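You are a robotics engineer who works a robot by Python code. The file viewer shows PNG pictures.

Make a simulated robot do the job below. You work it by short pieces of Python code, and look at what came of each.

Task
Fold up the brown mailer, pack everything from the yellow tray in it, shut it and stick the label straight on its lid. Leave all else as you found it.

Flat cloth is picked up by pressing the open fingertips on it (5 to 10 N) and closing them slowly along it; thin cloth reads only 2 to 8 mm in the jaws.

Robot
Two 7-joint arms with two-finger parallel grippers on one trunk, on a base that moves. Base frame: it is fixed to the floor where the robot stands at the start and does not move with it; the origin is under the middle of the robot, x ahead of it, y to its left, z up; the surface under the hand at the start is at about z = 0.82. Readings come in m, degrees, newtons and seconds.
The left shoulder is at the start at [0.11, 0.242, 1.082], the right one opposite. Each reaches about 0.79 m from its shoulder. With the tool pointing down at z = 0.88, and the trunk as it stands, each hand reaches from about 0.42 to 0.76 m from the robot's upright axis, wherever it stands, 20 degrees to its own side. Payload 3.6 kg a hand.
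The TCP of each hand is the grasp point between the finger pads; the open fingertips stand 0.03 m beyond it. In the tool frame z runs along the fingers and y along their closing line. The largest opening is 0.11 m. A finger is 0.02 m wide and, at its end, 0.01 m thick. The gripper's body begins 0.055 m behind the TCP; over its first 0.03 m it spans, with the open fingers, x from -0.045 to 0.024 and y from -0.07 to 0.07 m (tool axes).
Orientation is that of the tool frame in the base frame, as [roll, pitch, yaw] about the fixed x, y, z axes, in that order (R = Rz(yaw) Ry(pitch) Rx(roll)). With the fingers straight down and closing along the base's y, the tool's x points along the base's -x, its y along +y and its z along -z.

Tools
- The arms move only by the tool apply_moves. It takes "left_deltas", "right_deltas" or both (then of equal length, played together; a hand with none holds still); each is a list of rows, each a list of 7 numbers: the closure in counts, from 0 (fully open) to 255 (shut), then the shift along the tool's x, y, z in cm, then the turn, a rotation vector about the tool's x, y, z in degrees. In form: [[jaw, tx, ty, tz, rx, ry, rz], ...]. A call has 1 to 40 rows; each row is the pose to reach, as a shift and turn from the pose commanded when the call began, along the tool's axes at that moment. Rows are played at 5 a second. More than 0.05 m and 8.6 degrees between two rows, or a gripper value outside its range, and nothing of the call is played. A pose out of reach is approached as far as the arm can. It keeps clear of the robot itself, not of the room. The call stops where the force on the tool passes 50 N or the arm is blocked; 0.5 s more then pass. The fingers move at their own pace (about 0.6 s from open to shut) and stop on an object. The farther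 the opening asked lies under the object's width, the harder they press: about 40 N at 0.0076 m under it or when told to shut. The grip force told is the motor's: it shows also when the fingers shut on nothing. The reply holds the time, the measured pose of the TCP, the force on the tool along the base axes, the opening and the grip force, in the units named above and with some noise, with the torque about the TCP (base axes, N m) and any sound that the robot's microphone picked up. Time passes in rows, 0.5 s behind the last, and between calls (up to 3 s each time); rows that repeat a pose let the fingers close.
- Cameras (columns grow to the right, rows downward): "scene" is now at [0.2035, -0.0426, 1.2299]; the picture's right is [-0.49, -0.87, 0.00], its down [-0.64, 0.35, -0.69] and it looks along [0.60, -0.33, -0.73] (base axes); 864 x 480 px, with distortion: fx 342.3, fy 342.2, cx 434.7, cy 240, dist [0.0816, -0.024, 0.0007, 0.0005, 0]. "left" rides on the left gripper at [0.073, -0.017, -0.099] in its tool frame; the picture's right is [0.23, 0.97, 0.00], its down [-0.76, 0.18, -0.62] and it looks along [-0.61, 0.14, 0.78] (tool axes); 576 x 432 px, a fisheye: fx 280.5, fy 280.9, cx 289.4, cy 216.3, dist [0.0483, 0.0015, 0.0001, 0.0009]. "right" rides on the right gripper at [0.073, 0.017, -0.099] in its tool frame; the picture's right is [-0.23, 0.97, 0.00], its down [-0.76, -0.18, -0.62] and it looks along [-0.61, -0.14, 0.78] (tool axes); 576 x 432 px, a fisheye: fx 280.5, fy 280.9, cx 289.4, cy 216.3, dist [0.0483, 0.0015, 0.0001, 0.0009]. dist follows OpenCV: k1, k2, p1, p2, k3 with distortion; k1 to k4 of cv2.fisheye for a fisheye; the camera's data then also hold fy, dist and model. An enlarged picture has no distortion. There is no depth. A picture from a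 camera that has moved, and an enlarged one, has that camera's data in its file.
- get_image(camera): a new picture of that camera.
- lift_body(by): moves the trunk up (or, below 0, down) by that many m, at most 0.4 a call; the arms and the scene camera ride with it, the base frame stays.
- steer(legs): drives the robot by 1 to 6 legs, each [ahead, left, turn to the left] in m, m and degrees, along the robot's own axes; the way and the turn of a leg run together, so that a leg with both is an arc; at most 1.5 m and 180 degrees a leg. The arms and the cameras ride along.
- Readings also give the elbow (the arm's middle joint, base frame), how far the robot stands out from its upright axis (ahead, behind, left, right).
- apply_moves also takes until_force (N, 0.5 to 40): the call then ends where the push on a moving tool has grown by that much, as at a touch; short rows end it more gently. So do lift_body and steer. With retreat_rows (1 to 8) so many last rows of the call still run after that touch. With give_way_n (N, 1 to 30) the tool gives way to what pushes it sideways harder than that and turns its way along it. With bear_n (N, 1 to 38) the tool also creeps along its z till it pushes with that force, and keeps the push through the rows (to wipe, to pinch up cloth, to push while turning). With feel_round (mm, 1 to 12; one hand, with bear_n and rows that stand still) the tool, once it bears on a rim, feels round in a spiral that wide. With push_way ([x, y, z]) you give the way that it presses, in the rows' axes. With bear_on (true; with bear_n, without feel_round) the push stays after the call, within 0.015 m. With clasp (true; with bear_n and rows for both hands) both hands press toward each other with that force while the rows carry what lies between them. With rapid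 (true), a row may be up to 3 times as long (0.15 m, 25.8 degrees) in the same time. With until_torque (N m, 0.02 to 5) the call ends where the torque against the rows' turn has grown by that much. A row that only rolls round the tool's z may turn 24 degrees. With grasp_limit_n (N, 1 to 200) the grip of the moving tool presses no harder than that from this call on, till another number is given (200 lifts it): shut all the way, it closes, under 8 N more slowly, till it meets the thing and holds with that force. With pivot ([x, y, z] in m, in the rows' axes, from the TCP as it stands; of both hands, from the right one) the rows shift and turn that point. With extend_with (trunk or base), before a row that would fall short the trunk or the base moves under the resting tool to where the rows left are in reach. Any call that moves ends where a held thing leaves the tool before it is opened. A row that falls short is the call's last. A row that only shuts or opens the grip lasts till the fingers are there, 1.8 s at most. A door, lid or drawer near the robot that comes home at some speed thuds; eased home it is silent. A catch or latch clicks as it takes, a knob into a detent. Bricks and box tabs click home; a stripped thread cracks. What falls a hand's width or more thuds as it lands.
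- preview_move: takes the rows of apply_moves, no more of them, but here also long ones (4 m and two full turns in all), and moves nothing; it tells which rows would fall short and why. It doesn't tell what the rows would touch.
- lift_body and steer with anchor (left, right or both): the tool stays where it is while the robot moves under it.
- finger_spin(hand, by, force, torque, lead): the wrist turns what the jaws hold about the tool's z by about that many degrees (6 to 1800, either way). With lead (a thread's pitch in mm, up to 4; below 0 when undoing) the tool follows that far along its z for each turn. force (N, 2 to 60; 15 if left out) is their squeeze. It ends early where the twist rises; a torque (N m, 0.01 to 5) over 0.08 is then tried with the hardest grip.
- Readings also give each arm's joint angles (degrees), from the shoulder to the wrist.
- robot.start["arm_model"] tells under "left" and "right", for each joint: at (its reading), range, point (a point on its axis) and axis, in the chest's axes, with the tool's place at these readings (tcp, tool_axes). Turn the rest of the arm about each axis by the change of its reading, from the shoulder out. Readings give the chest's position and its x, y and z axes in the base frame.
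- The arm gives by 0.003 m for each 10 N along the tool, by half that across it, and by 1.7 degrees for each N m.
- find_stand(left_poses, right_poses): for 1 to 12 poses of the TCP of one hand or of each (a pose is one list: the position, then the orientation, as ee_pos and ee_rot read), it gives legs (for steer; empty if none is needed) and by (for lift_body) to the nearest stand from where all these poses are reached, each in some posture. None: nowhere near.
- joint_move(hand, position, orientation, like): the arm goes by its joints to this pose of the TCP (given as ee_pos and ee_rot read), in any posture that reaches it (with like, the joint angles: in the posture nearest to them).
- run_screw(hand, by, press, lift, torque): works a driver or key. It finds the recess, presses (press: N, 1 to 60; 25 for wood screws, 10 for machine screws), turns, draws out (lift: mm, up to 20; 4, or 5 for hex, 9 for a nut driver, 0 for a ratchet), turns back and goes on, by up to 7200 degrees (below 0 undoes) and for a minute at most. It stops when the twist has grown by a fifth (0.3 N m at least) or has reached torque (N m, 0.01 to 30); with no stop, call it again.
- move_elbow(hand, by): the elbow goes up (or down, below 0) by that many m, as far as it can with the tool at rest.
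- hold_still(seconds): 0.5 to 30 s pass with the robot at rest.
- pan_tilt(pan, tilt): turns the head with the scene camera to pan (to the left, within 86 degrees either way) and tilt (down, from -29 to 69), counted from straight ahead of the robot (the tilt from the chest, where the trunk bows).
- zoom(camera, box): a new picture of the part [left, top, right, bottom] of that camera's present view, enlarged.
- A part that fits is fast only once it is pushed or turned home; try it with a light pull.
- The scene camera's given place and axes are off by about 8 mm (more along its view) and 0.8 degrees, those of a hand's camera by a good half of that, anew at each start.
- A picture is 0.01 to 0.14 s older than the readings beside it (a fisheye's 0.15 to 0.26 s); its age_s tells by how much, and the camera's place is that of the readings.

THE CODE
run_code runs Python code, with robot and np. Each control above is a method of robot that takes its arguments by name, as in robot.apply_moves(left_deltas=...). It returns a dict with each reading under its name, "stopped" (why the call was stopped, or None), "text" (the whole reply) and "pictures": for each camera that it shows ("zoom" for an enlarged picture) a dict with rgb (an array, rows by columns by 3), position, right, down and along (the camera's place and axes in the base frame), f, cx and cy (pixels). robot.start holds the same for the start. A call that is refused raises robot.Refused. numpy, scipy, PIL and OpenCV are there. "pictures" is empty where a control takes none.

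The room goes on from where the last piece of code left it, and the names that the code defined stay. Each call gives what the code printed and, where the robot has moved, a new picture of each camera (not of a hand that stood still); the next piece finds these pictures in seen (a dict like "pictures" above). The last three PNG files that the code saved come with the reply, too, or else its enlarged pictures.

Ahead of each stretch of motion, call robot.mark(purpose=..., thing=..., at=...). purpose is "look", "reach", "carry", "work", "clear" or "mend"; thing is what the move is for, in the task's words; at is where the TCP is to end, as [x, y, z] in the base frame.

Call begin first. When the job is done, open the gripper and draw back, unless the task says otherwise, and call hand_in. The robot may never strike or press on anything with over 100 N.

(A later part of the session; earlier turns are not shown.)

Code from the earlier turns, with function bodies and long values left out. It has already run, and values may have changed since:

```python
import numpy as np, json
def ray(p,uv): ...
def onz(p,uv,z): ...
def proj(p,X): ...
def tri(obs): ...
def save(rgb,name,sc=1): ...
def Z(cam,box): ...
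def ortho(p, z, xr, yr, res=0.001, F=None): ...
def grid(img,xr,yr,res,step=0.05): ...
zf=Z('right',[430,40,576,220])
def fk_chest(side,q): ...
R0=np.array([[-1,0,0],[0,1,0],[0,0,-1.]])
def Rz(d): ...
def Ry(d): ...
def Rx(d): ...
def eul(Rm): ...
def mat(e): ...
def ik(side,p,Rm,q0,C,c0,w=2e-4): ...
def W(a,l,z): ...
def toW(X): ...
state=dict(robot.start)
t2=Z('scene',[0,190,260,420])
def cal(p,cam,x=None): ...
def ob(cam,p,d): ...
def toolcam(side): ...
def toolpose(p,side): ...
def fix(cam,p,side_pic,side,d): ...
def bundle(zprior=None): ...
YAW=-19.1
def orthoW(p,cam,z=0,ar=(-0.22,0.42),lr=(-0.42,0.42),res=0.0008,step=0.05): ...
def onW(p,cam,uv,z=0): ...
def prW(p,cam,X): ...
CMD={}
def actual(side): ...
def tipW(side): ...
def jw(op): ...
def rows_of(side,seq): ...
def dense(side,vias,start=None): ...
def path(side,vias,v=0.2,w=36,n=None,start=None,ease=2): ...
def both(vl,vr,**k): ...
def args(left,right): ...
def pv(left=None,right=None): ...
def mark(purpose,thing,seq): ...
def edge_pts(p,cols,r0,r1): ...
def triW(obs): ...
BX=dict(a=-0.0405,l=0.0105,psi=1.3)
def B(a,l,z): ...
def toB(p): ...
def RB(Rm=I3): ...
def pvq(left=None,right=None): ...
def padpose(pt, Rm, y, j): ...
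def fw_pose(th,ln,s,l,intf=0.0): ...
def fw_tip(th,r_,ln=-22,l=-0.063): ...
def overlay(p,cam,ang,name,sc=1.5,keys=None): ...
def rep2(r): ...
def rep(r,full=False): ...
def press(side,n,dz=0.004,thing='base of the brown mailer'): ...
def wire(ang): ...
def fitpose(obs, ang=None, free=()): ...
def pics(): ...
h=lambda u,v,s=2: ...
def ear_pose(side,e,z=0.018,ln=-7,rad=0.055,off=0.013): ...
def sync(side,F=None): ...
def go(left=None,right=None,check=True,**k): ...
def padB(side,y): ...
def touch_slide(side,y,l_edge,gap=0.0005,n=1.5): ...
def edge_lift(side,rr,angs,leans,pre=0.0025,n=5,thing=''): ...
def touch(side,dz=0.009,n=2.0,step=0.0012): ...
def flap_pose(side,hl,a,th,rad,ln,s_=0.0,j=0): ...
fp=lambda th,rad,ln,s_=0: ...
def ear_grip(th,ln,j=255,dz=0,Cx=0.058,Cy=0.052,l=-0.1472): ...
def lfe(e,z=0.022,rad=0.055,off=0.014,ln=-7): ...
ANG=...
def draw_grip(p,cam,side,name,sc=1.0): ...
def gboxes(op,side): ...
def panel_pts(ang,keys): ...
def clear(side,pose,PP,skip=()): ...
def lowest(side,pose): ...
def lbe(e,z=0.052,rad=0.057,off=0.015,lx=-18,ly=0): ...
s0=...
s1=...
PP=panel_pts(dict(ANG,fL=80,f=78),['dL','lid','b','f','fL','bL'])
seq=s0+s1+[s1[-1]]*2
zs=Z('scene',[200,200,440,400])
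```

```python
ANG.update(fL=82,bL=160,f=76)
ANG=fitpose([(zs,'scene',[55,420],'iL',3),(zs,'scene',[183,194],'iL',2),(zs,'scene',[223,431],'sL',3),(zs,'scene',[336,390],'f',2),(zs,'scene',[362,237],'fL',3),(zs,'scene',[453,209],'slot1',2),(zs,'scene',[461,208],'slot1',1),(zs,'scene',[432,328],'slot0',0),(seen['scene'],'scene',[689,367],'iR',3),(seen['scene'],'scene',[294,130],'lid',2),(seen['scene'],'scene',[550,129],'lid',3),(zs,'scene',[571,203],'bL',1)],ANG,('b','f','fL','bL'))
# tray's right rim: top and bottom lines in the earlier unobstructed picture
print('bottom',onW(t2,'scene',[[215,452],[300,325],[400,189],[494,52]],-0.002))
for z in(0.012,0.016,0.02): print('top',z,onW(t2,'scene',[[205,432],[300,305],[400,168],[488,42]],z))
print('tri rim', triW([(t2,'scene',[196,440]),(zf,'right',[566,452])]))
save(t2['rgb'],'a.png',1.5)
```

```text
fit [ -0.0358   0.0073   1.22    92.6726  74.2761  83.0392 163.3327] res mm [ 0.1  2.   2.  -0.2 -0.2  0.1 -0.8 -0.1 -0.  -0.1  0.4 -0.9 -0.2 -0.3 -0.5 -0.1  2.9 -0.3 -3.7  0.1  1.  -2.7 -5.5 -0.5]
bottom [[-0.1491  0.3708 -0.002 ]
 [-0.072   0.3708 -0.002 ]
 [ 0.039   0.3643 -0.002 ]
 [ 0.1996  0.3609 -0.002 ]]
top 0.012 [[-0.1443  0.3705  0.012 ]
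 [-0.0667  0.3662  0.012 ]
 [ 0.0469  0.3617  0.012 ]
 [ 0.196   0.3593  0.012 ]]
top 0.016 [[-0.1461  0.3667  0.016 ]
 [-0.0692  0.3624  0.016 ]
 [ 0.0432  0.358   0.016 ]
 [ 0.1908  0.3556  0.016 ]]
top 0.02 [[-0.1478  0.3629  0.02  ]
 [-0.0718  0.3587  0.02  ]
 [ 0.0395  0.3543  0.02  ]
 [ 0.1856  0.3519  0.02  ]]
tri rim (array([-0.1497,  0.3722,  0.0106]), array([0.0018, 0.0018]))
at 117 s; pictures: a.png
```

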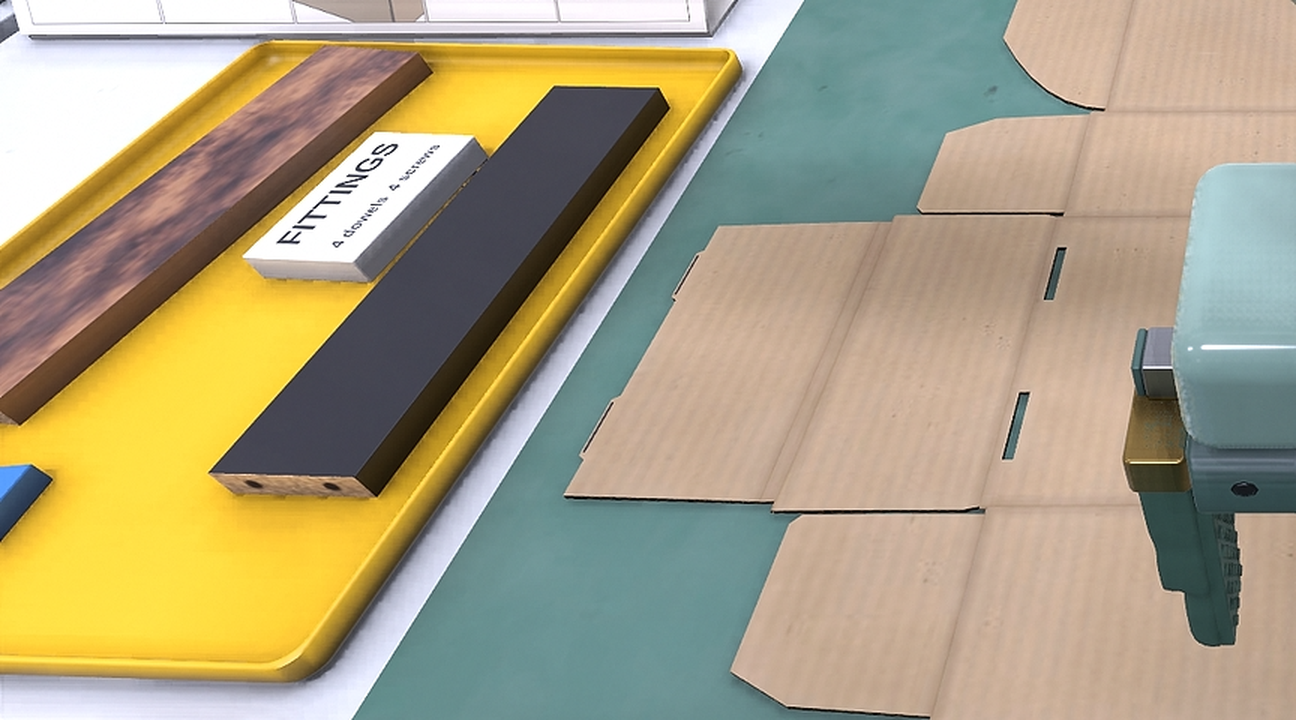

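```python
def rot_about(pose,Rm,pt):
    j,tip,Rw=pose; Rw_=RB(Rm)@Rz(-BX['psi']); c=B(*pt)
    return (j,c+Rw_@(np.array(tip)-c),Rw_@Rw)
def act_pose(side):
    t=np.array(state[side+'_ee_pos']);Rt=mat(state[side+'_ee_rot']); return (CMD[side][0],toW(t+Rt[:,2]*0.03),Rz(-YAW)@Rt@R0.T)
def shift(pose,d,j=None): return (pose[0] if j is None else j,np.array(pose[1])+RB()@np.array(d,float),pose[2])
Ra=act_pose('right')
R_flat=shift(rot_about(Ra,Ry(6.3),(0.083,0,0)),[0,0,-0.002])
R_roll=rot_about(R_flat,Rx(4.6),(0,-0.1485,-0.002))
sync('right',np.array(state['right_mean force'])); sync('left')
sl=path('left',[lbe(140,0.042,ly=-20,lx=-9),lbe(112,0.048,ly=-16,lx=-12),lbe(84,0.058,off=0.018,ly=-10,lx=-14),(150,B(0.005,0.30,0.062),RB(Ry(-3)@Rx(-18))),padpose((0,0.334,0.052),Rx(-20),-0.01,255),padpose((0,0.326,0.022),Rx(-20),-0.01,255)],v=0.14)
n=len(sl); print(n)
start=(255,)+tipW('right')
sr=[start]*4+path('right',[shift(Ra,[0,0,-0.002]),R_flat,R_roll],n=n-4)
PP=panel_pts(dict(ANG,fL=83,bL=83),['dL','lid','b','f','fL','bL'])
for i,p in enumerate(sl): print(i,clear('left',p,PP,[('f-','bL')] if i<4 else []),lowest('left',p),toB(sr[i][1]))
print(pvq(sl,sr))
```

```text
11
0 [(14.7, 'box', 'dL'), (17.2, 'box', 'lid')] (array([0.045, 0.223, 0.022]), 'f+t') [ 0.0185 -0.1431  0.009 ]
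1 [(27.6, 'body', 'fL'), (28.2, 'box', 'dL')] (array([0.03 , 0.236, 0.02 ]), 'f+t') [ 0.0185 -0.1431  0.009 ]
2 [(26.9, 'f-', 'fL'), (29.0, 'f-t', 'fL')] (array([0.02, 0.26, 0.02]), 'f+t') [ 0.0185 -0.1431  0.009 ]
3 [(22.9, 'box', 'dL'), (33.6, 'f-t', 'fL')] (array([0.021, 0.285, 0.025]), 'f+t') [ 0.0185 -0.1431  0.009 ]
4 [(35.6, 'box', 'dL'), (38.4, 'f-t', 'bL')] (array([0.018, 0.302, 0.034]), 'f+t') [ 0.0174 -0.1433  0.0122]
5 [(53.2, 'body', 'dL'), (61.7, 'box', 'dL')] (array([0.006, 0.315, 0.044]), 'f+t') [ 0.0168 -0.1435  0.0177]
6 [(74.4, 'body', 'dL'), (89.1, 'box', 'dL')] (array([-0.004,  0.329,  0.051]), 'f+t') [ 0.018  -0.1435  0.0211]
7 [(97.5, 'body', 'dL'), (116.6, 'box', 'dL')] (array([-0.008,  0.345,  0.051]), 'f+t') [ 0.0189 -0.1435  0.0228]
8 [(116.5, 'body', 'dL'), (138.0, 'box', 'dL')] (array([0.01 , 0.353, 0.041]), 'f+t') [ 0.0189 -0.1441  0.0231]
9 [(115.4, 'body', 'dL'), (136.9, 'box', 'dL')] (array([0.01 , 0.348, 0.021]), 'f+t') [ 0.0189 -0.1451  0.0232]
10 [(114.3, 'body', 'dL'), (135.6, 'box', 'dL')] (array([0.01 , 0.345, 0.015]), 'f+t') [ 0.0189 -0.1455  0.0232]
every row is in reach
at 117 s; pictures: scene
```

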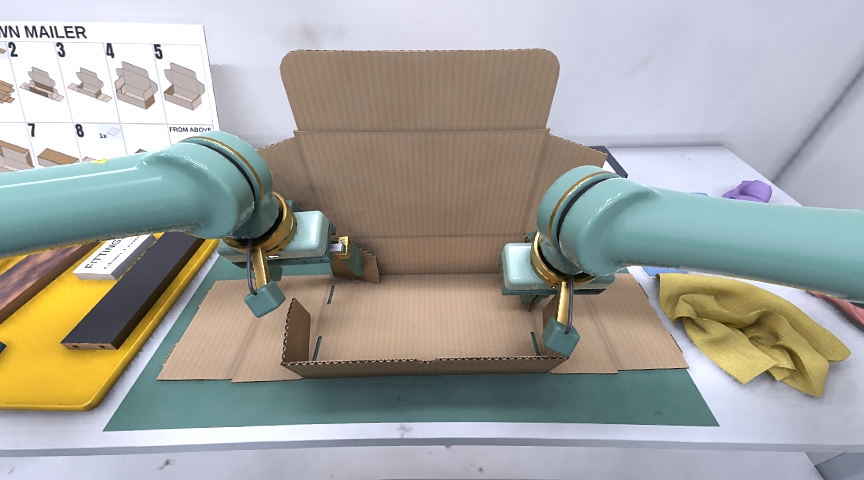

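```python
mark('reach','left side wall of the brown mailer',sl)
r=go(sl+[sl[-1]]*2,sr+[sr[-1]]*2)
zs=Z('scene',[110,200,410,400]); zl=Z('left',[180,80,420,300])
```

```text
t=120.1 stopped=None
 l tcp[-0.0426  0.3522  0.0482] tip[-0.0423  0.342   0.02  ] F[ 0.2 -0.3 -0.1] T[0.03 0.   0.  ] op 0.0000 gf 30.9 elb[-0.31  0.53  0.25] q[ 95  74 -85 102 131 -92  55]
 r tcp[-0.0226 -0.1406  0.0553] tip[-0.0151 -0.1383  0.0263] F[ 1.8 -1.1  6.2] T[-0.27 -0.31  0.04] op 0.0019 gf 39.5 elb[-0.18 -0.43  0.22] q[  94   40  -81  115  104 -105  106]
 >> left joints allow a turn about the tool's z of: [230.0, -120.0] | right joints allow a turn about the tool's z of: [70.0, -300.0]
   mean left [-0.18 -0.06 -0.06]
   mean right [ 1.39 -0.3   6.38]
   box tip left [0.0006 0.3348 0.019 ] planned [-0.      0.3354  0.0186] rot err [ 0.1 -0.1  0.1]
   box tip right [ 0.0176 -0.146   0.0253] planned [ 0.0189 -0.1455  0.0232] rot err [-0.4  0.   0.4]
at 120 s; pictures: scene, right, left, 309_zoom.png, 310_zoom.png
```

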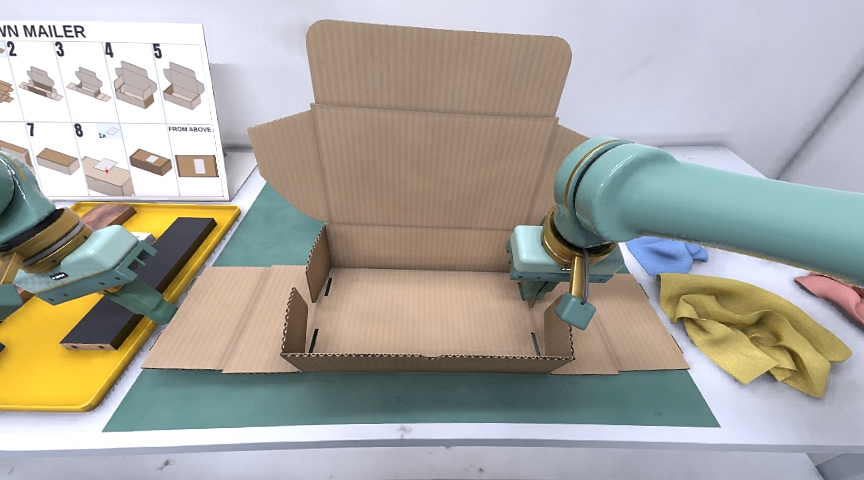

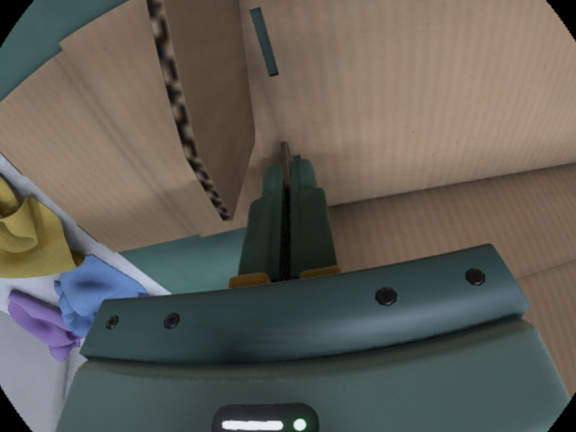

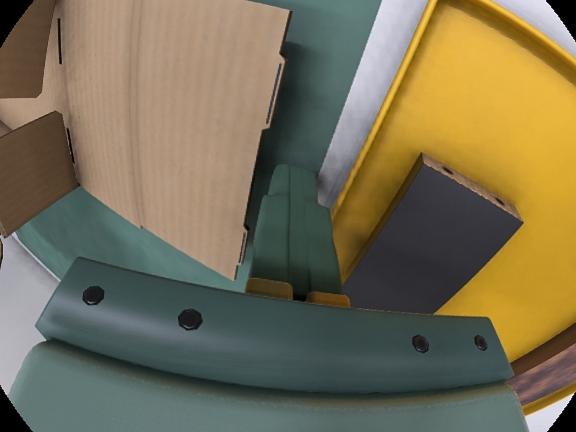

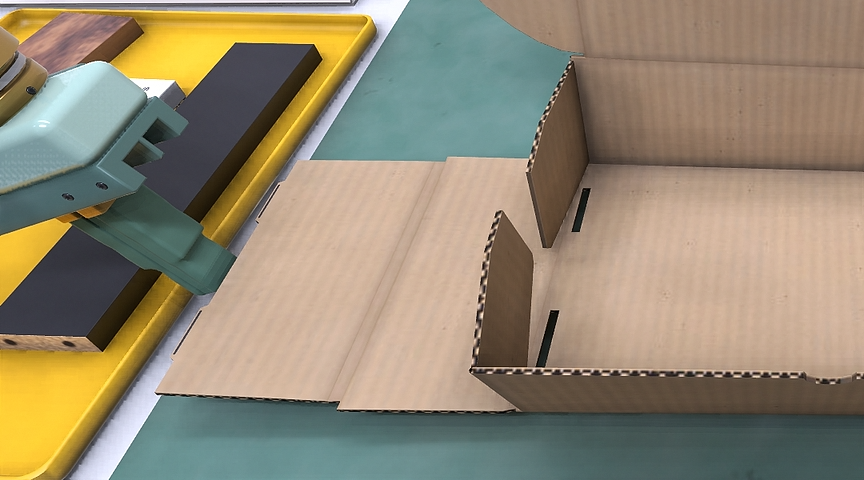

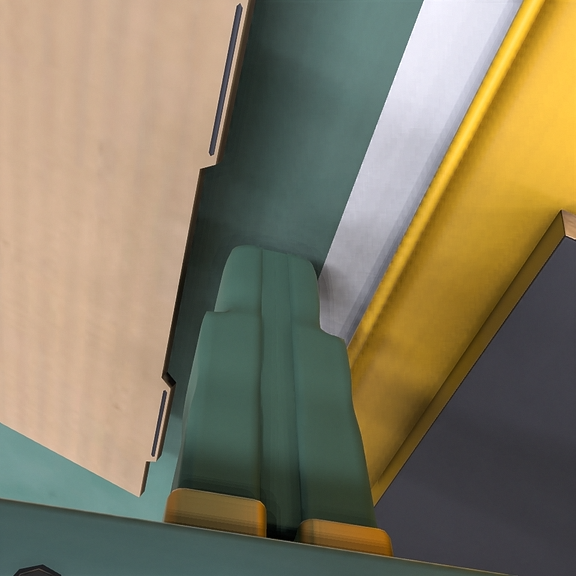

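```python
Lp=seen['left']
def triB(obs):
    X,e=triW(obs); return toB(X),e
print('front corner',triB([(zs,'scene',[155,393]),(Lp,'left',[288,10])]))
print('back corner',triB([(zs,'scene',[298,160]),(Lp,'left',[233,280]),(zl,'left',[139,496])]))
print('spine back',triB([(zs,'scene',[447,157]),(Lp,'left',[141,227])]))
print('back ear low',triB([(zs,'scene',[547,247]),(Lp,'left',[56,112])]))
print('front ear low',triB([(zs,'scene',[532,255]),(Lp,'left',[42,93])]))
print(padB('left',-0.01))
```

```text
front corner (array([-0.077 ,  0.3174,  0.0334]), array([0.0003, 0.0003]))
back corner (array([0.0741, 0.3173, 0.0339]), array([0.0004, 0.0005, 0.0003]))
spine back (array([0.0806, 0.2311, 0.0265]), array([0.0008, 0.0008]))
back ear low (array([0.0049, 0.1499, 0.0331]), array([0., 0.]))
front ear low (array([-0.0114,  0.1515,  0.0443]), array([0.002, 0.002]))
[0.0006 0.3254 0.0224]
at 120 s; pictures: none, as the robot has not moved
```

```python
def side_T(side,th1,be,d,rho,s_=0.0,a=0.0,j=255,t=0.0025):
    sg=1 if side=='left' else -1
    u=lambda x:np.array([np.cos(np.radians(x)),np.sin(np.radians(x))]); n=lambda x:np.array([-np.sin(np.radians(x)),np.cos(np.radians(x))])
    T=np.array([0.1495,0])+0.086*u(th1)+d*u(be)-t*n(be)-s_*u(90-rho)
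    op=0.055*(1-j/255)
    return padpose((a,sg*T[0],T[1]),Rx(-sg*rho),-sg*(op+0.01),j)
sync('left')
pre=[padpose((0,0.321,0.018),Rx(-20),-0.01,255),padpose((0,0.314,0.016),Rx(-20),-0.01,255),padpose((0,0.309,0.017),Rx(-20),-0.01,255),padpose((0,0.306,0.021),Rx(-20),-0.01,255)]
sl=pre+path('left',[side_T('left',6,32,0.084,20,0.017),side_T('left',25,56,0.084,20,0.019),side_T('left',50,80,0.064,18),side_T('left',72,102,0.062,14),side_T('left',89,125,0.058,10)],v=0.09,start=pre[-1],ease=1.5)
sr=[R_roll]*3+path('right',[R_flat],n=5,start=R_roll)
print(len(sl))
mark('work','left side wall of the brown mailer',sl)
r=go(sl+[sl[-1]]*2,sr)
zs=Z('scene',[200,160,500,400])
```

```text
20
t=124.6 stopped=None
 l tcp[-0.0406  0.1421  0.1643] tip[-0.0406  0.1368  0.1348] F[-0.9  1.6  1.3] T[ 0.07  0.04 -0.02] op 0.0000 gf 31.2 elb[-0.18  0.43  0.32] q[ 118   42  -90  108  138 -104  100]
 r tcp[-0.0217 -0.1361  0.0545] tip[-0.0141 -0.1361  0.0255] F[ 1.1 -3.6  7.4] T[-0.03 -0.33 -0.22] op 0.0019 gf 39.9 elb[-0.16 -0.41  0.23] q[  96   37  -84  114  105 -109  110]
 >> left joints allow a turn about the tool's z of: [310.0, -110.0] | right joints allow a turn about the tool's z of: [60.0, -300.0]
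   mean left [-0.18  2.24 -0.36]
   mean right [ 0.78 -3.66  7.77]
   box tip left [-0.002   0.1296  0.1338] planned [0.     0.1296 0.1332] rot err [-0.1  0.1  0.2]
   box tip right [ 0.0186 -0.1437  0.0245] planned [ 0.0189 -0.1435  0.0229] rot err [ 0.   0.1 -0.2]
at 125 s; pictures: scene, right, left, 314_zoom.png
```

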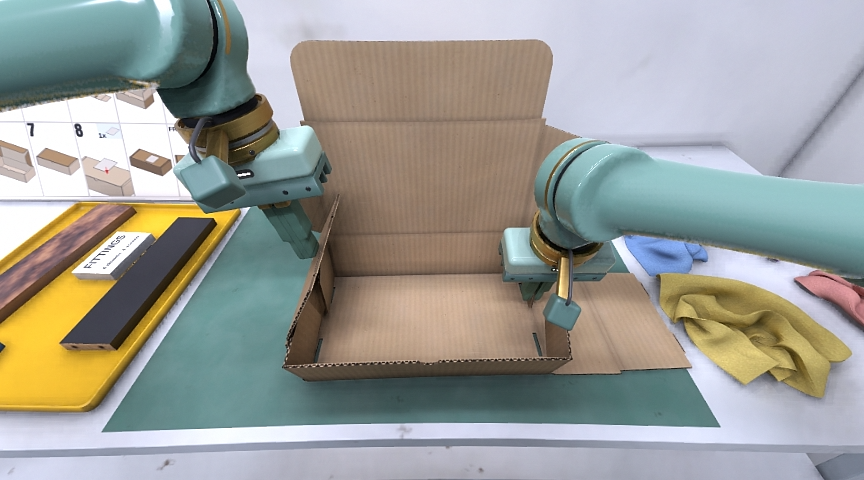

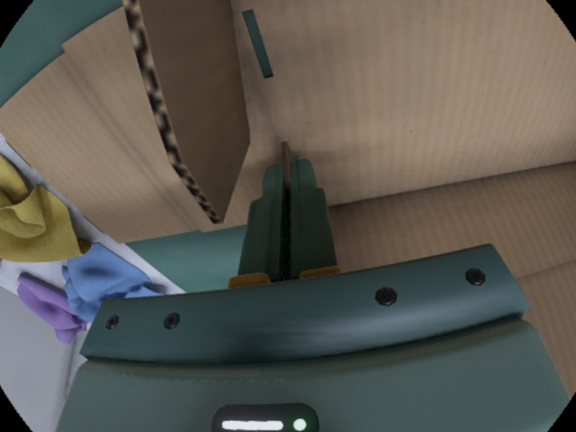

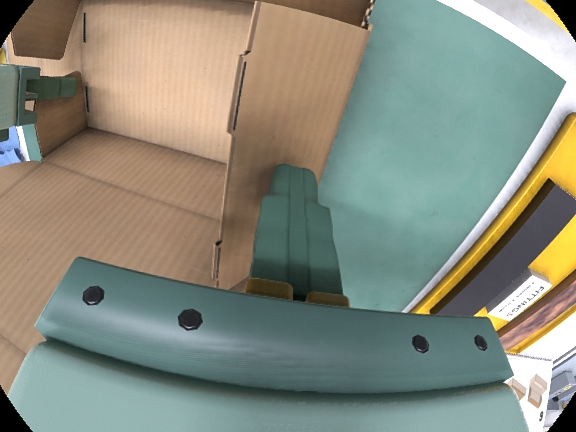

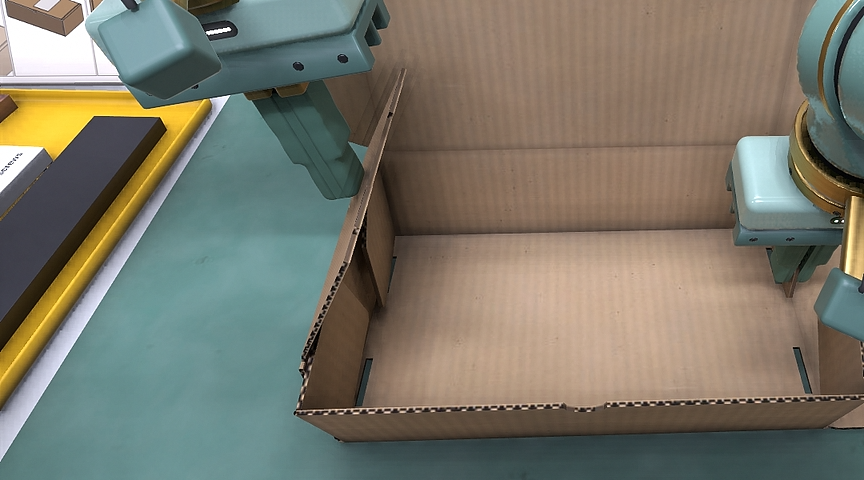

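```python
za=Z('scene',[255,270,375,390]); Pn=pics()
ANG.update(sL=89,iL=36,fL=90,bL=90,b=87,f=76)
ANG=fitpose([(zs,'scene',[294,411],'f',2),(zs,'scene',[341,440],'f',1),(zs,'scene',[406,68],'iL',2),(zs,'scene',[373,358],'slot0',0),(zs,'scene',[793,347],'slot2',0),(Pn['scene'],'scene',[691,367],'iR',3),(Pn['scene'],'scene',[301,121],'lid',2),(Pn['scene'],'scene',[546,118],'lid',3),(Pn['left'],'left',[256,2],'iL',3),(Pn['left'],'left',[370,28],'sL',3),(Pn['scene'],'scene',[621,373],'sR',3)],ANG,('b','f','sL','iL'))
overlay(zs,'scene',ANG,'b.png',1.5); overlay(Pn['left'],'left',ANG,'c.png',2); save(za['rgb'],'a.png',1.5)
```

```text
fit [-0.0367  0.0058  1.4263 86.8819 73.905  91.7328 28.0242] res mm [-1.7 -0.2  0.7 -0.1  0.2 -0.5 -1.  -1.2 -0.3 -1.2  3.   0.3 -4.9 -0.4  0.6 -1.1  0.  -0.2  0.5 -1.3  0.5 -0.6]
at 125 s; pictures: b.png, c.png, a.png
```

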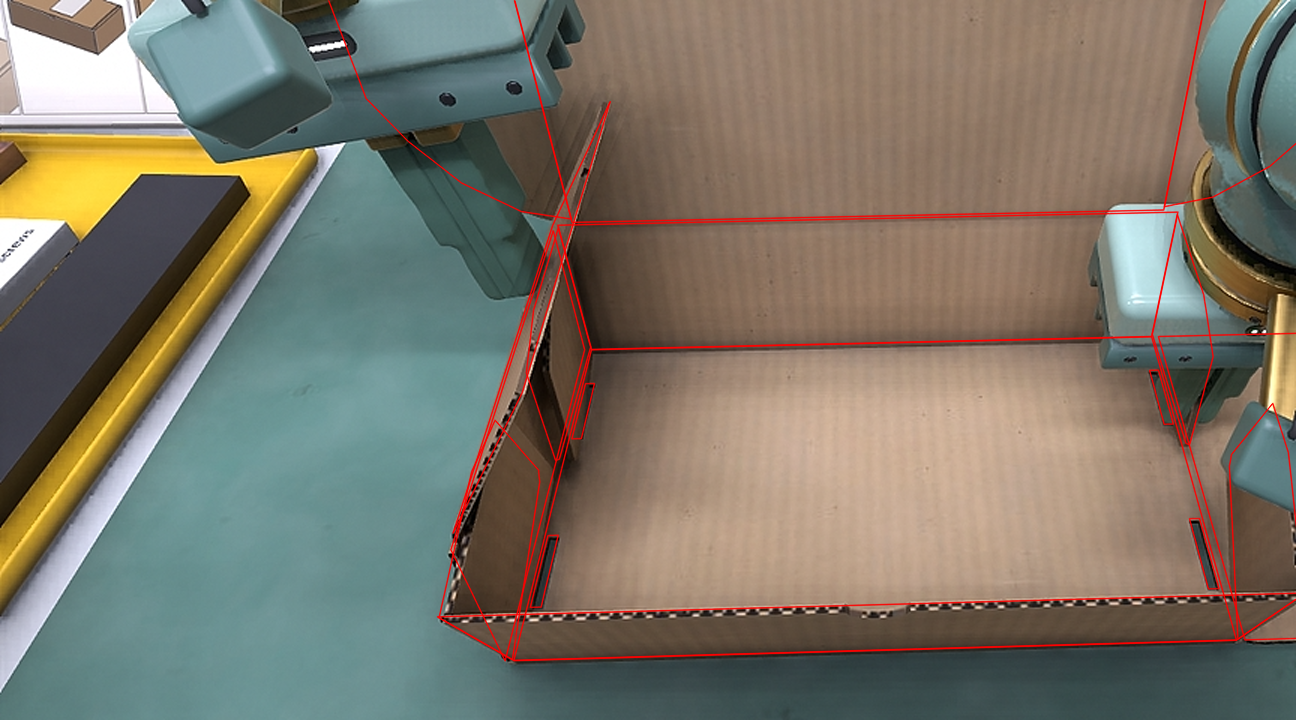

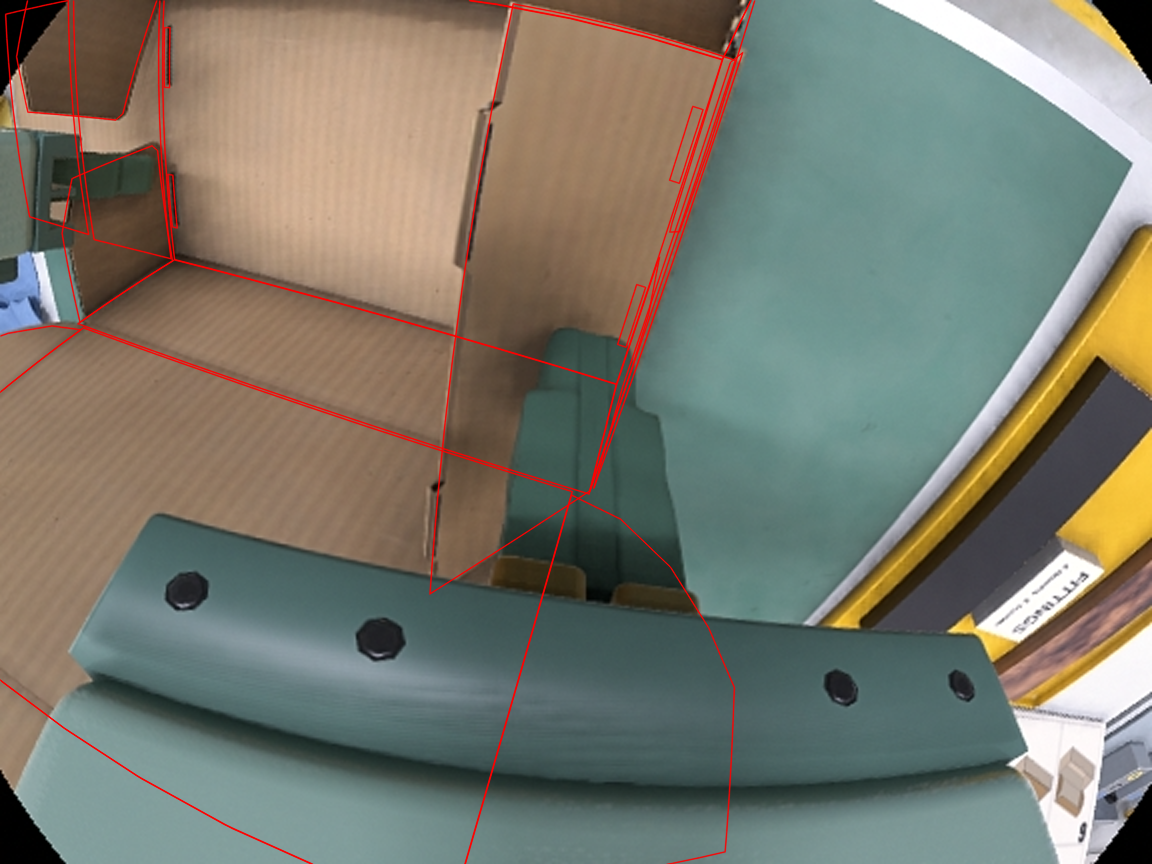

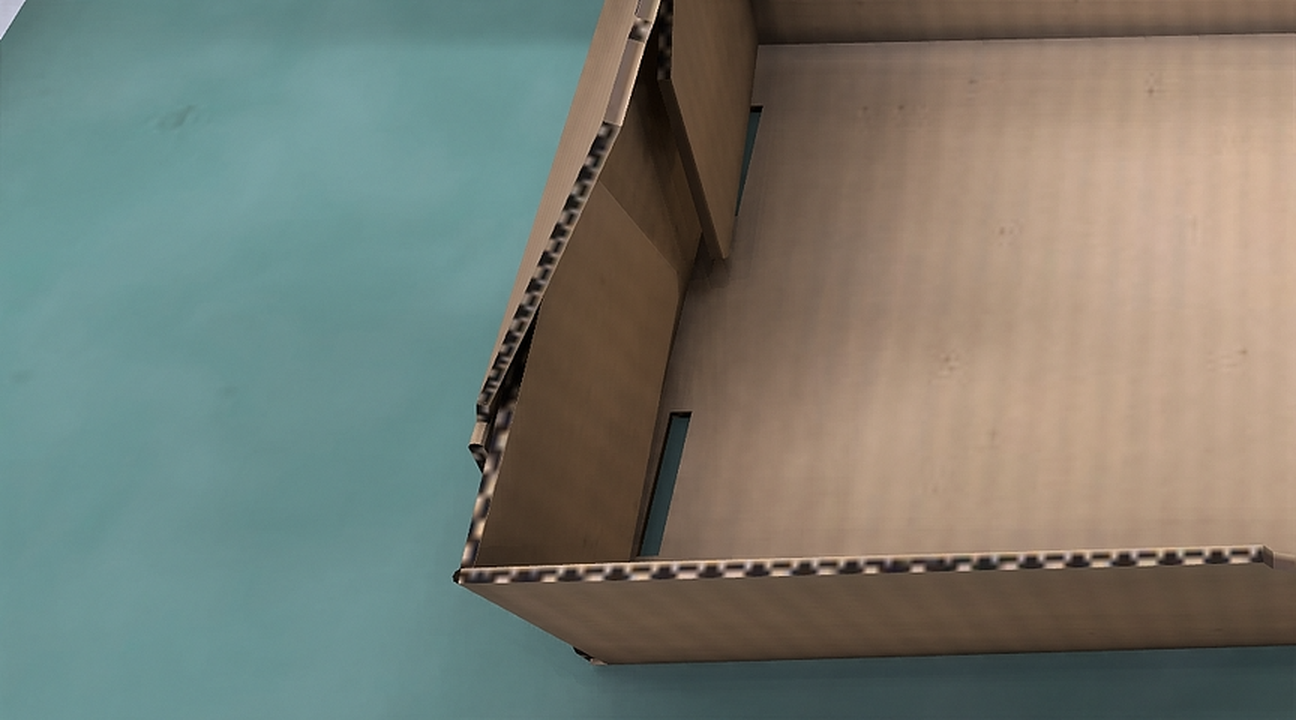

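```python
def straddle(side,ql,qz,outer,rho=0,a=0.0):
    sg=1 if side=='left' else -1; op=outer-ql
    return padpose((a,sg*ql,qz),Rx(-sg*rho),-sg*op/2,jw(op))
def lagjaw(side,seq):
    js=[CMD[side][0]]+[s[0] for s in seq]
    out=[(js[i],s[1],s[2]) for i,s in enumerate(seq)]+[seq[-1]]
    # no jaw steps under 3 mm
    last=CMD[side][0]; res=[]
    for j,p,Rw in out:
        if abs(j-last)>=7.5: last=j
        res.append((last,p,Rw))
    return res
sync('left',state['left_mean force'])
s0=path('left',[side_T('left',90,140,0.057,5),side_T('left',90,158,0.057,0),side_T('left',90,168,0.058,-3)],v=0.06,ease=1.5)
q0=toB(s0[-1][1]); print(q0)
s1=[straddle('left',0.0985,z,o,-4) for z,o in[(0.1005,0.108),(0.0995,0.124),(0.098,0.142),(0.096,0.157),(0.091,0.161)]]
s2=[straddle('left',l,z,o,rho) for l,z,o,rho in[(0.0975,0.083,0.161,-3),(0.098,0.074,0.161,-2),(0.100,0.064,0.157,-1),(0.103,0.055,0.155,0)]]
sl=lagjaw('left',s0+s1+s2)
for j,p,Rw in sl: print(round(j),toB(p))
mark('work','left inner wall of the brown mailer',sl)
r=go(left=sl+[sl[-1]])
zs=Z('scene',[230,200,470,400])
```

```text
[-0.      0.1033  0.101 ]
255 [-0.0004  0.1276  0.132 ]
255 [-0.      0.1192  0.1254]
255 [0.     0.1122 0.1171]
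255 [-0.      0.1065  0.1077]
255 [-0.      0.1033  0.101 ]
255 [-0.      0.1033  0.101 ]
255 [0.     0.1032 0.1008]
233 [0.     0.1112 0.1004]
196 [0.     0.1202 0.0995]
154 [0.     0.1277 0.098 ]
119 [0.     0.1297 0.0932]
110 [0.     0.1292 0.0847]
110 [-0.      0.1295  0.0751]
110 [0.     0.1285 0.0645]
123 [-0.     0.129  0.055]
134 [-0.     0.129  0.055]
t=128.1 stopped=stopped in row 16 (left hand): the force on the tool passed its limit at 51 N (the readings are from after the stop); the commanded pose is now the measured one
 l tcp[-0.0374  0.1336  0.116 ] tip[-0.0369  0.1321  0.086 ] F[1.4 1.  7.1] T[-0.15 -0.01  0.05] op 0.0568 gf 0.1 elb[-0.16  0.41  0.31] q[ 116   37  -96  108  131 -103  104]
 r tcp[-0.0212 -0.1364  0.0549] tip[-0.0135 -0.1363  0.0259] F[0.9 0.8 1.1] T[-0.05 -0.1   0.02] op 0.0019 gf 40.3 elb[-0.17 -0.41  0.22] q[  96   37  -84  114  104 -109  109]
 >> left joints allow a turn about the tool's z of: [310.0, -100.0] | stops so far: 1, the hardest at 51 N | stopped in row 16 (left hand): the force on the tool passed its limit at 51 N (the readings are from after the stop); the commanded pose is now the measured one
   box tip left [0.003  0.1263 0.085 ] planned [-0.     0.129  0.055] rot err [-2.8 -1.   0.2]
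at 128 s; hardest force stop 51 N; pictures: scene, left, 322_zoom.png
```

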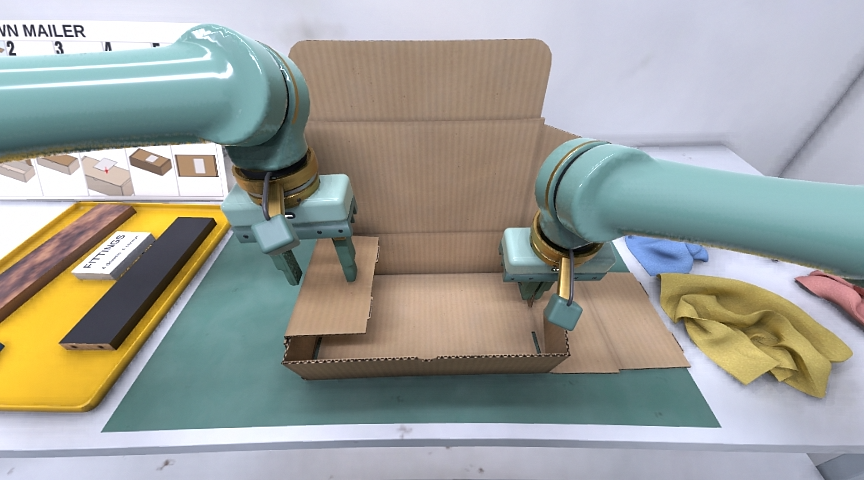

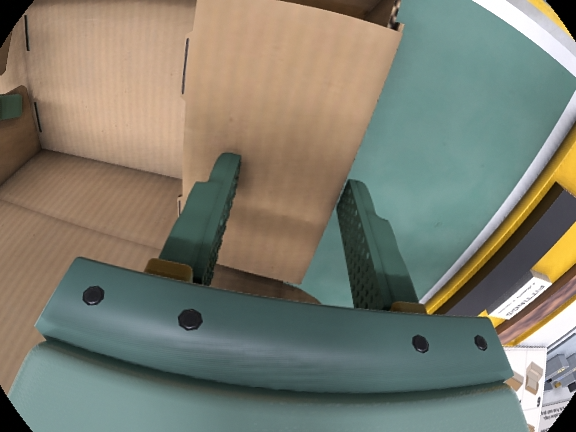

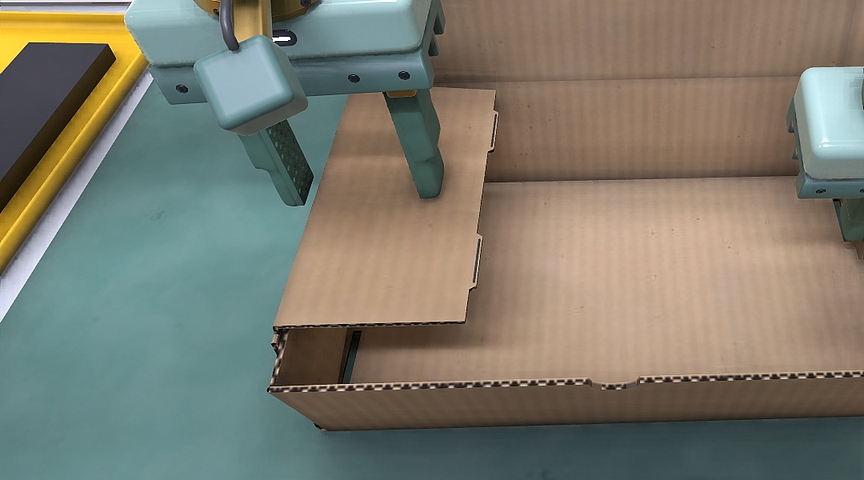

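```python
za=Z('scene',[270,305,370,385]); zb=Z('left',[350,0,430,70]); zc=Z('left',[260,240,340,320])
save(za['rgb'],'a.png',1.5);save(zb['rgb'],'b.png',1.5);save(zc['rgb'],'c.png',1.2)
```

```text
at 128 s; pictures: a.png, b.png, c.png
```

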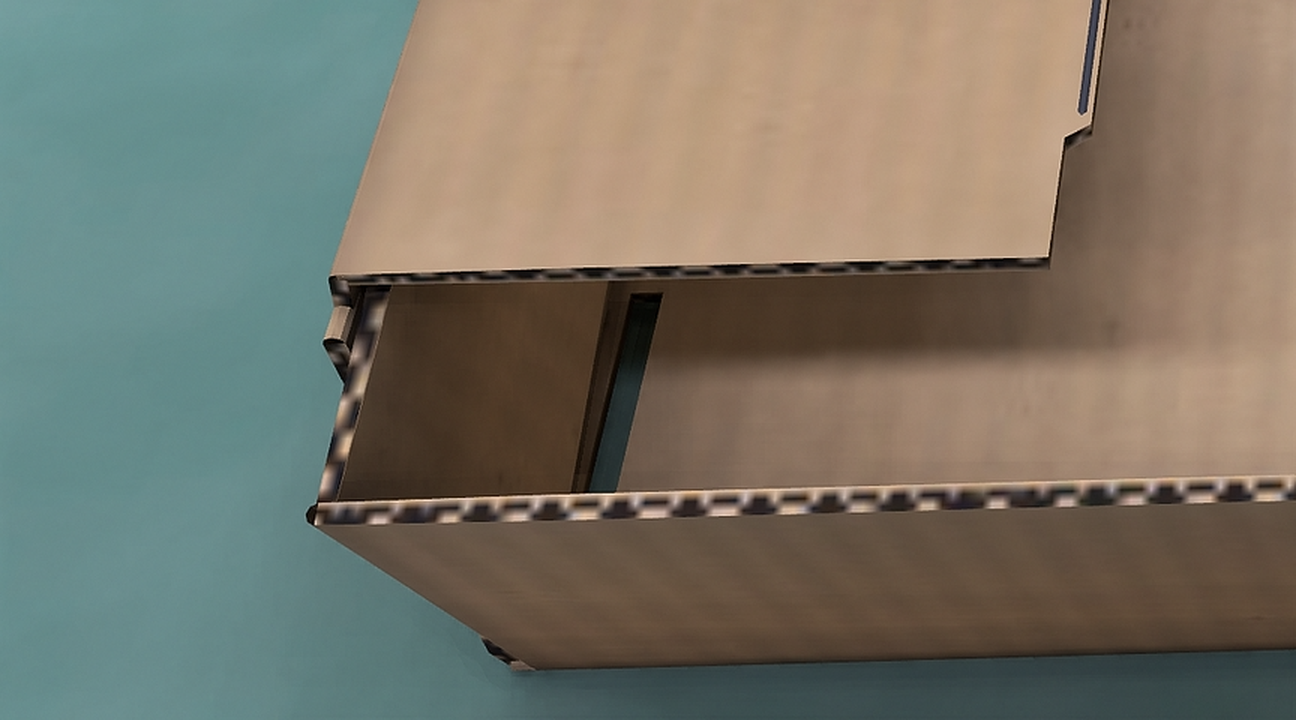

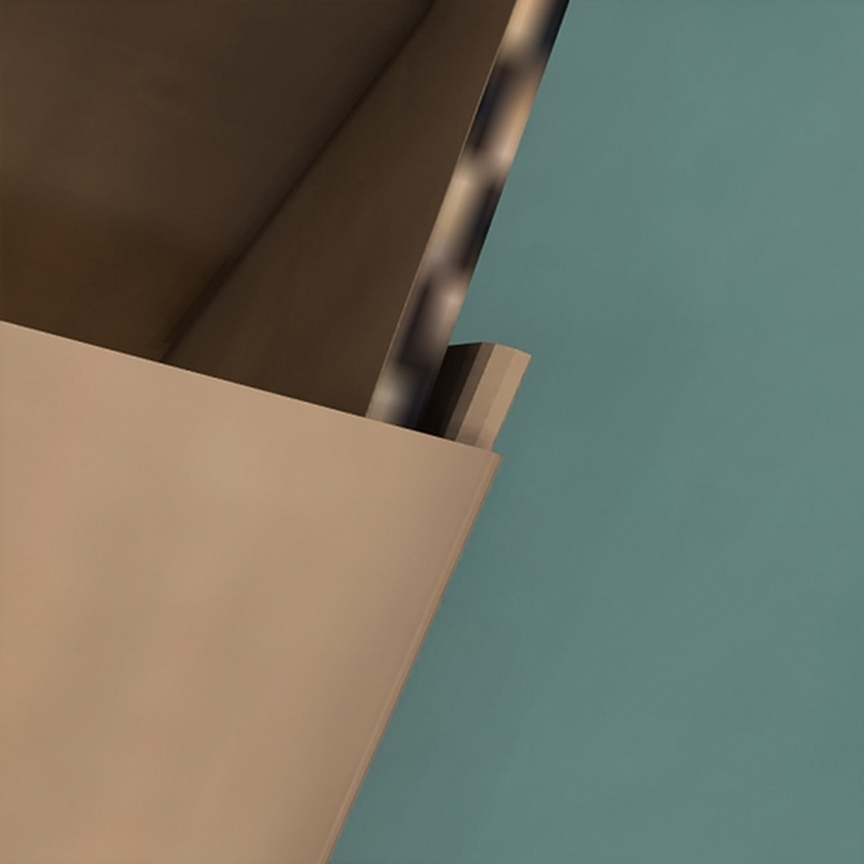

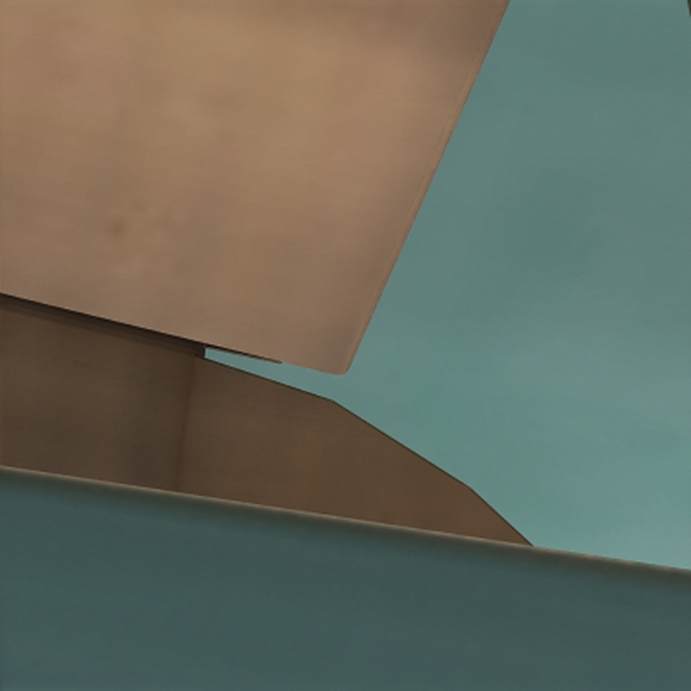

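```python
def tipcorners(side,op,which):
    # corners of one fingertip in hand axes (a,l,z) about the tip centre
    return np.array([[x,which*(op/2+y),0] for x in(-0.01,0.01) for y in(0,0.0085)])
def on_panel(side,S,be,d,a,Rm,op,gap=0.0):
    sg=1 if side=='left' else -1
    b=np.radians(be); u=np.array([0,sg*np.cos(b),np.sin(b)]); nout=np.array([0,sg*np.sin(b),-np.cos(b)])
    target=np.array([a,sg*S[0],S[1]])+d*u+(0.0025+gap)*nout
    Cn=tipcorners(side,op,-sg)@Rm.T; c=Cn.mean(0); depth=((Cn-c)@nout).min()
    centre=target-depth*nout
    return (jw(op),B(*(centre-c)),RB(Rm))
def Rl(yaw,lean,side='left'):
    sg=1 if side=='left' else -1
    return Rz(sg*yaw)@Rx(-sg*lean)
sync('left')
vias=[on_panel('left',(0.1495,0.089),160,0.054,0.0,Rl(4,0),0.062),on_panel('left',(0.153,0.089),138,0.054,-0.012,Rl(18,6),0.08),on_panel('left',(0.157,0.0885),128,0.054,-0.034,Rl(40,16),0.10)]
sl=lagjaw('left',path('left',vias,v=0.07,w=30))
PP=panel_pts(dict(ANG,sL=88,iL=40),['dL','lid','b','f','fL','sL','iL'])
for i,p in enumerate(sl): print(i,round(p[0]),clear('left',p,PP,[('f-','iL')]),lowest('left',p))
mark('mend','left inner wall of the brown mailer',sl)
r=go(left=sl)
zs=Z('scene',[230,200,470,400])
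```

```text
0 123 [(4.8, 'f+t', 'iL'), (5.1, 'f+t', 'sL')] (array([-0.008,  0.165,  0.087]), 'f+t')
1 123 [(11.2, 'f+t', 'iL'), (15.6, 'f+t', 'sL')] (array([-0.01 ,  0.168,  0.097]), 'f+t')
2 123 [(23.3, 'f+t', 'iL'), (29.9, 'f+t', 'sL')] (array([-0.015,  0.173,  0.111]), 'f+t')
3 112 [(35.0, 'f+t', 'iL'), (39.9, 'f+t', 'sL')] (array([-0.025,  0.182,  0.117]), 'f+t')
4 97 [(45.8, 'f+t', 'iL'), (49.1, 'f+t', 'sL')] (array([-0.036,  0.193,  0.12 ]), 'f+t')
5 84 [(52.4, 'f-t', 'fL'), (52.5, 'f+t', 'iL')] (array([-0.05 ,  0.201,  0.121]), 'f+t')
6 69 [(52.3, 'f-t', 'fL'), (53.0, 'f-t', 'sL')] (array([-0.065,  0.205,  0.118]), 'f+t')
7 57 [(51.9, 'f-t', 'fL'), (53.2, 'f-t', 'sL')] (array([-0.08 ,  0.208,  0.115]), 'f+t')
8 46 [(51.1, 'f-t', 'fL'), (53.3, 'f-t', 'sL')] (array([-0.095,  0.208,  0.111]), 'f+t')
9 35 [(50.6, 'f-t', 'fL'), (53.3, 'f-t', 'sL')] (array([-0.107,  0.208,  0.107]), 'f+t')
10 26 [(50.8, 'f-t', 'fL'), (53.7, 'f-t', 'sL')] (array([-0.097,  0.221,  0.105]), 'f+t')
11 26 [(50.8, 'f-t', 'fL'), (53.7, 'f-t', 'sL')] (array([-0.097,  0.221,  0.105]), 'f+t')
t=130.8 stopped=None
 l tcp[-0.1145  0.1812  0.151 ] tip[-0.1091  0.1755  0.1221] F[0.1 1.1 0.7] T[-0.04 -0.06  0.01] op 0.0988 gf 0.3 elb[-0.25  0.49  0.33] q[127  58 -99 134 125 -90 145]
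 r tcp[-0.0211 -0.1363  0.0551] tip[-0.0134 -0.1361  0.0261] F[0.1 0.  3. ] T[-0.04 -0.03  0.01] op 0.0019 gf 40.3 elb[-0.17 -0.41  0.22] q[  96   37  -84  114  105 -109  109]
 >> left joints allow a turn about the tool's z of: [360.0, -30.0] | stops so far: 1, the hardest at 51 N
   box tip left [-0.0681  0.1715  0.1211] planned [-0.0675  0.171   0.1218] rot err [1.  0.1 0.1]
at 131 s; pictures: scene, left, 329_zoom.png
```

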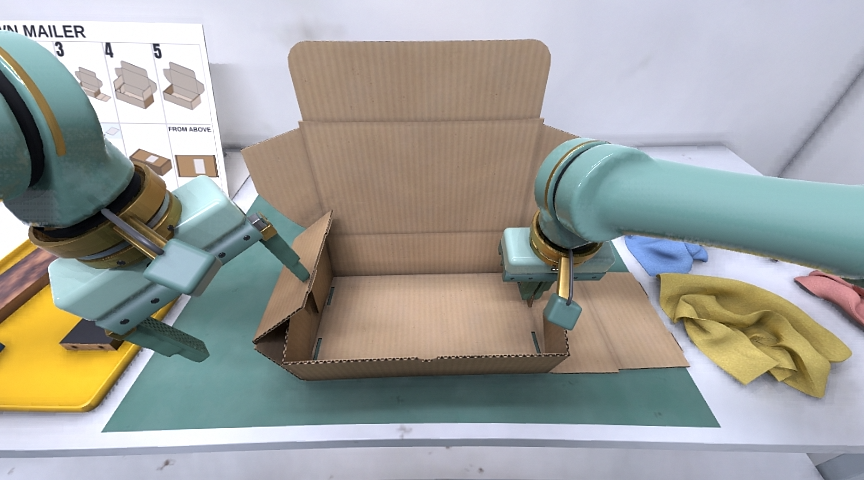

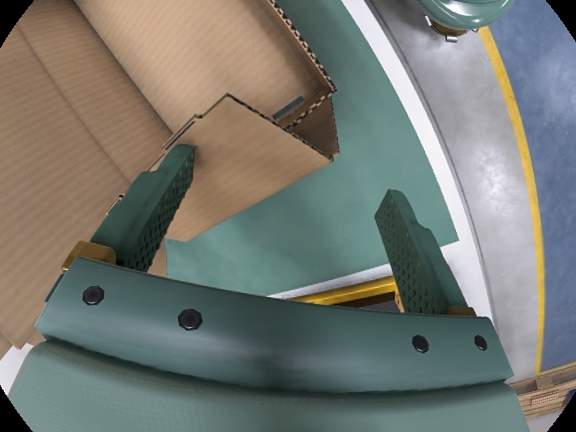

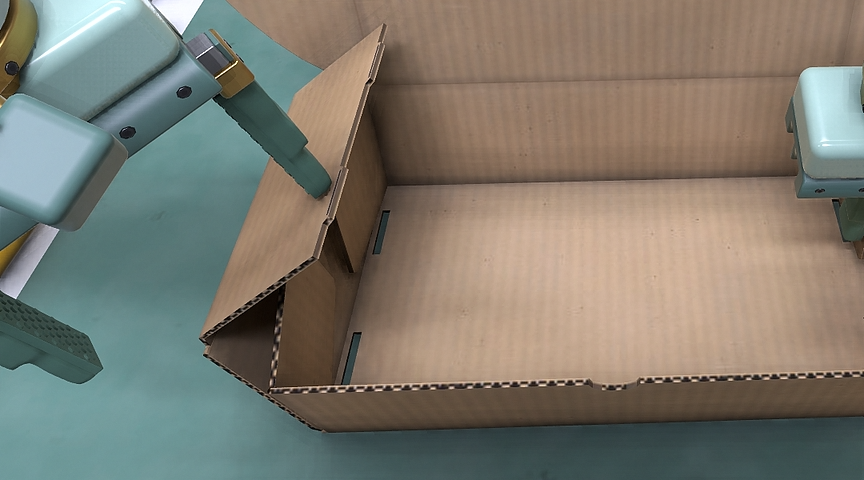

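```python
Lp=seen['left']
ANG.update(sL=70,iL=70)
ANG=fitpose([(zs,'scene',[269,389],'f',2),(zs,'scene',[322,431],'f',1),(zs,'scene',[385,24],'iL',2),(zs,'scene',[315,260],'iL',3),(zs,'scene',[205,352],'sL',3),(zs,'scene',[362,332],'slot0',0),(zs,'scene',[390,210],'slot1',1),(seen['scene'],'scene',[689,366],'iR',3),(seen['scene'],'scene',[299,121],'lid',2),(seen['scene'],'scene',[544,118],'lid',3),(Lp,'left',[226,94],'iL',3),(Lp,'left',[334,91],'f',2),(zs,'scene',[353,272],'bL',1)],ANG,('b','f','sL','iL','bL'))
overlay(zs,'scene',ANG,'a.png',1.5)
print(padB('left',-0.0545))
```

```text
fit [-0.0362  0.0068  1.6694 86.9635 75.9809 67.057  73.2183 86.2586] res mm [-1.6  0.2  1.9  0.3  0.4 -0.1 -0.2 -0.9 -3.   0.8 -0.9 -0.4 -0.6 -0.   3.9 -0.4 -4.2 -0.2  1.4 -1.4 -0.6 -0.4 -0.6 -0.1  0.  -0.9]
[-0.0343  0.1303  0.1353]
at 131 s; pictures: a.png
```

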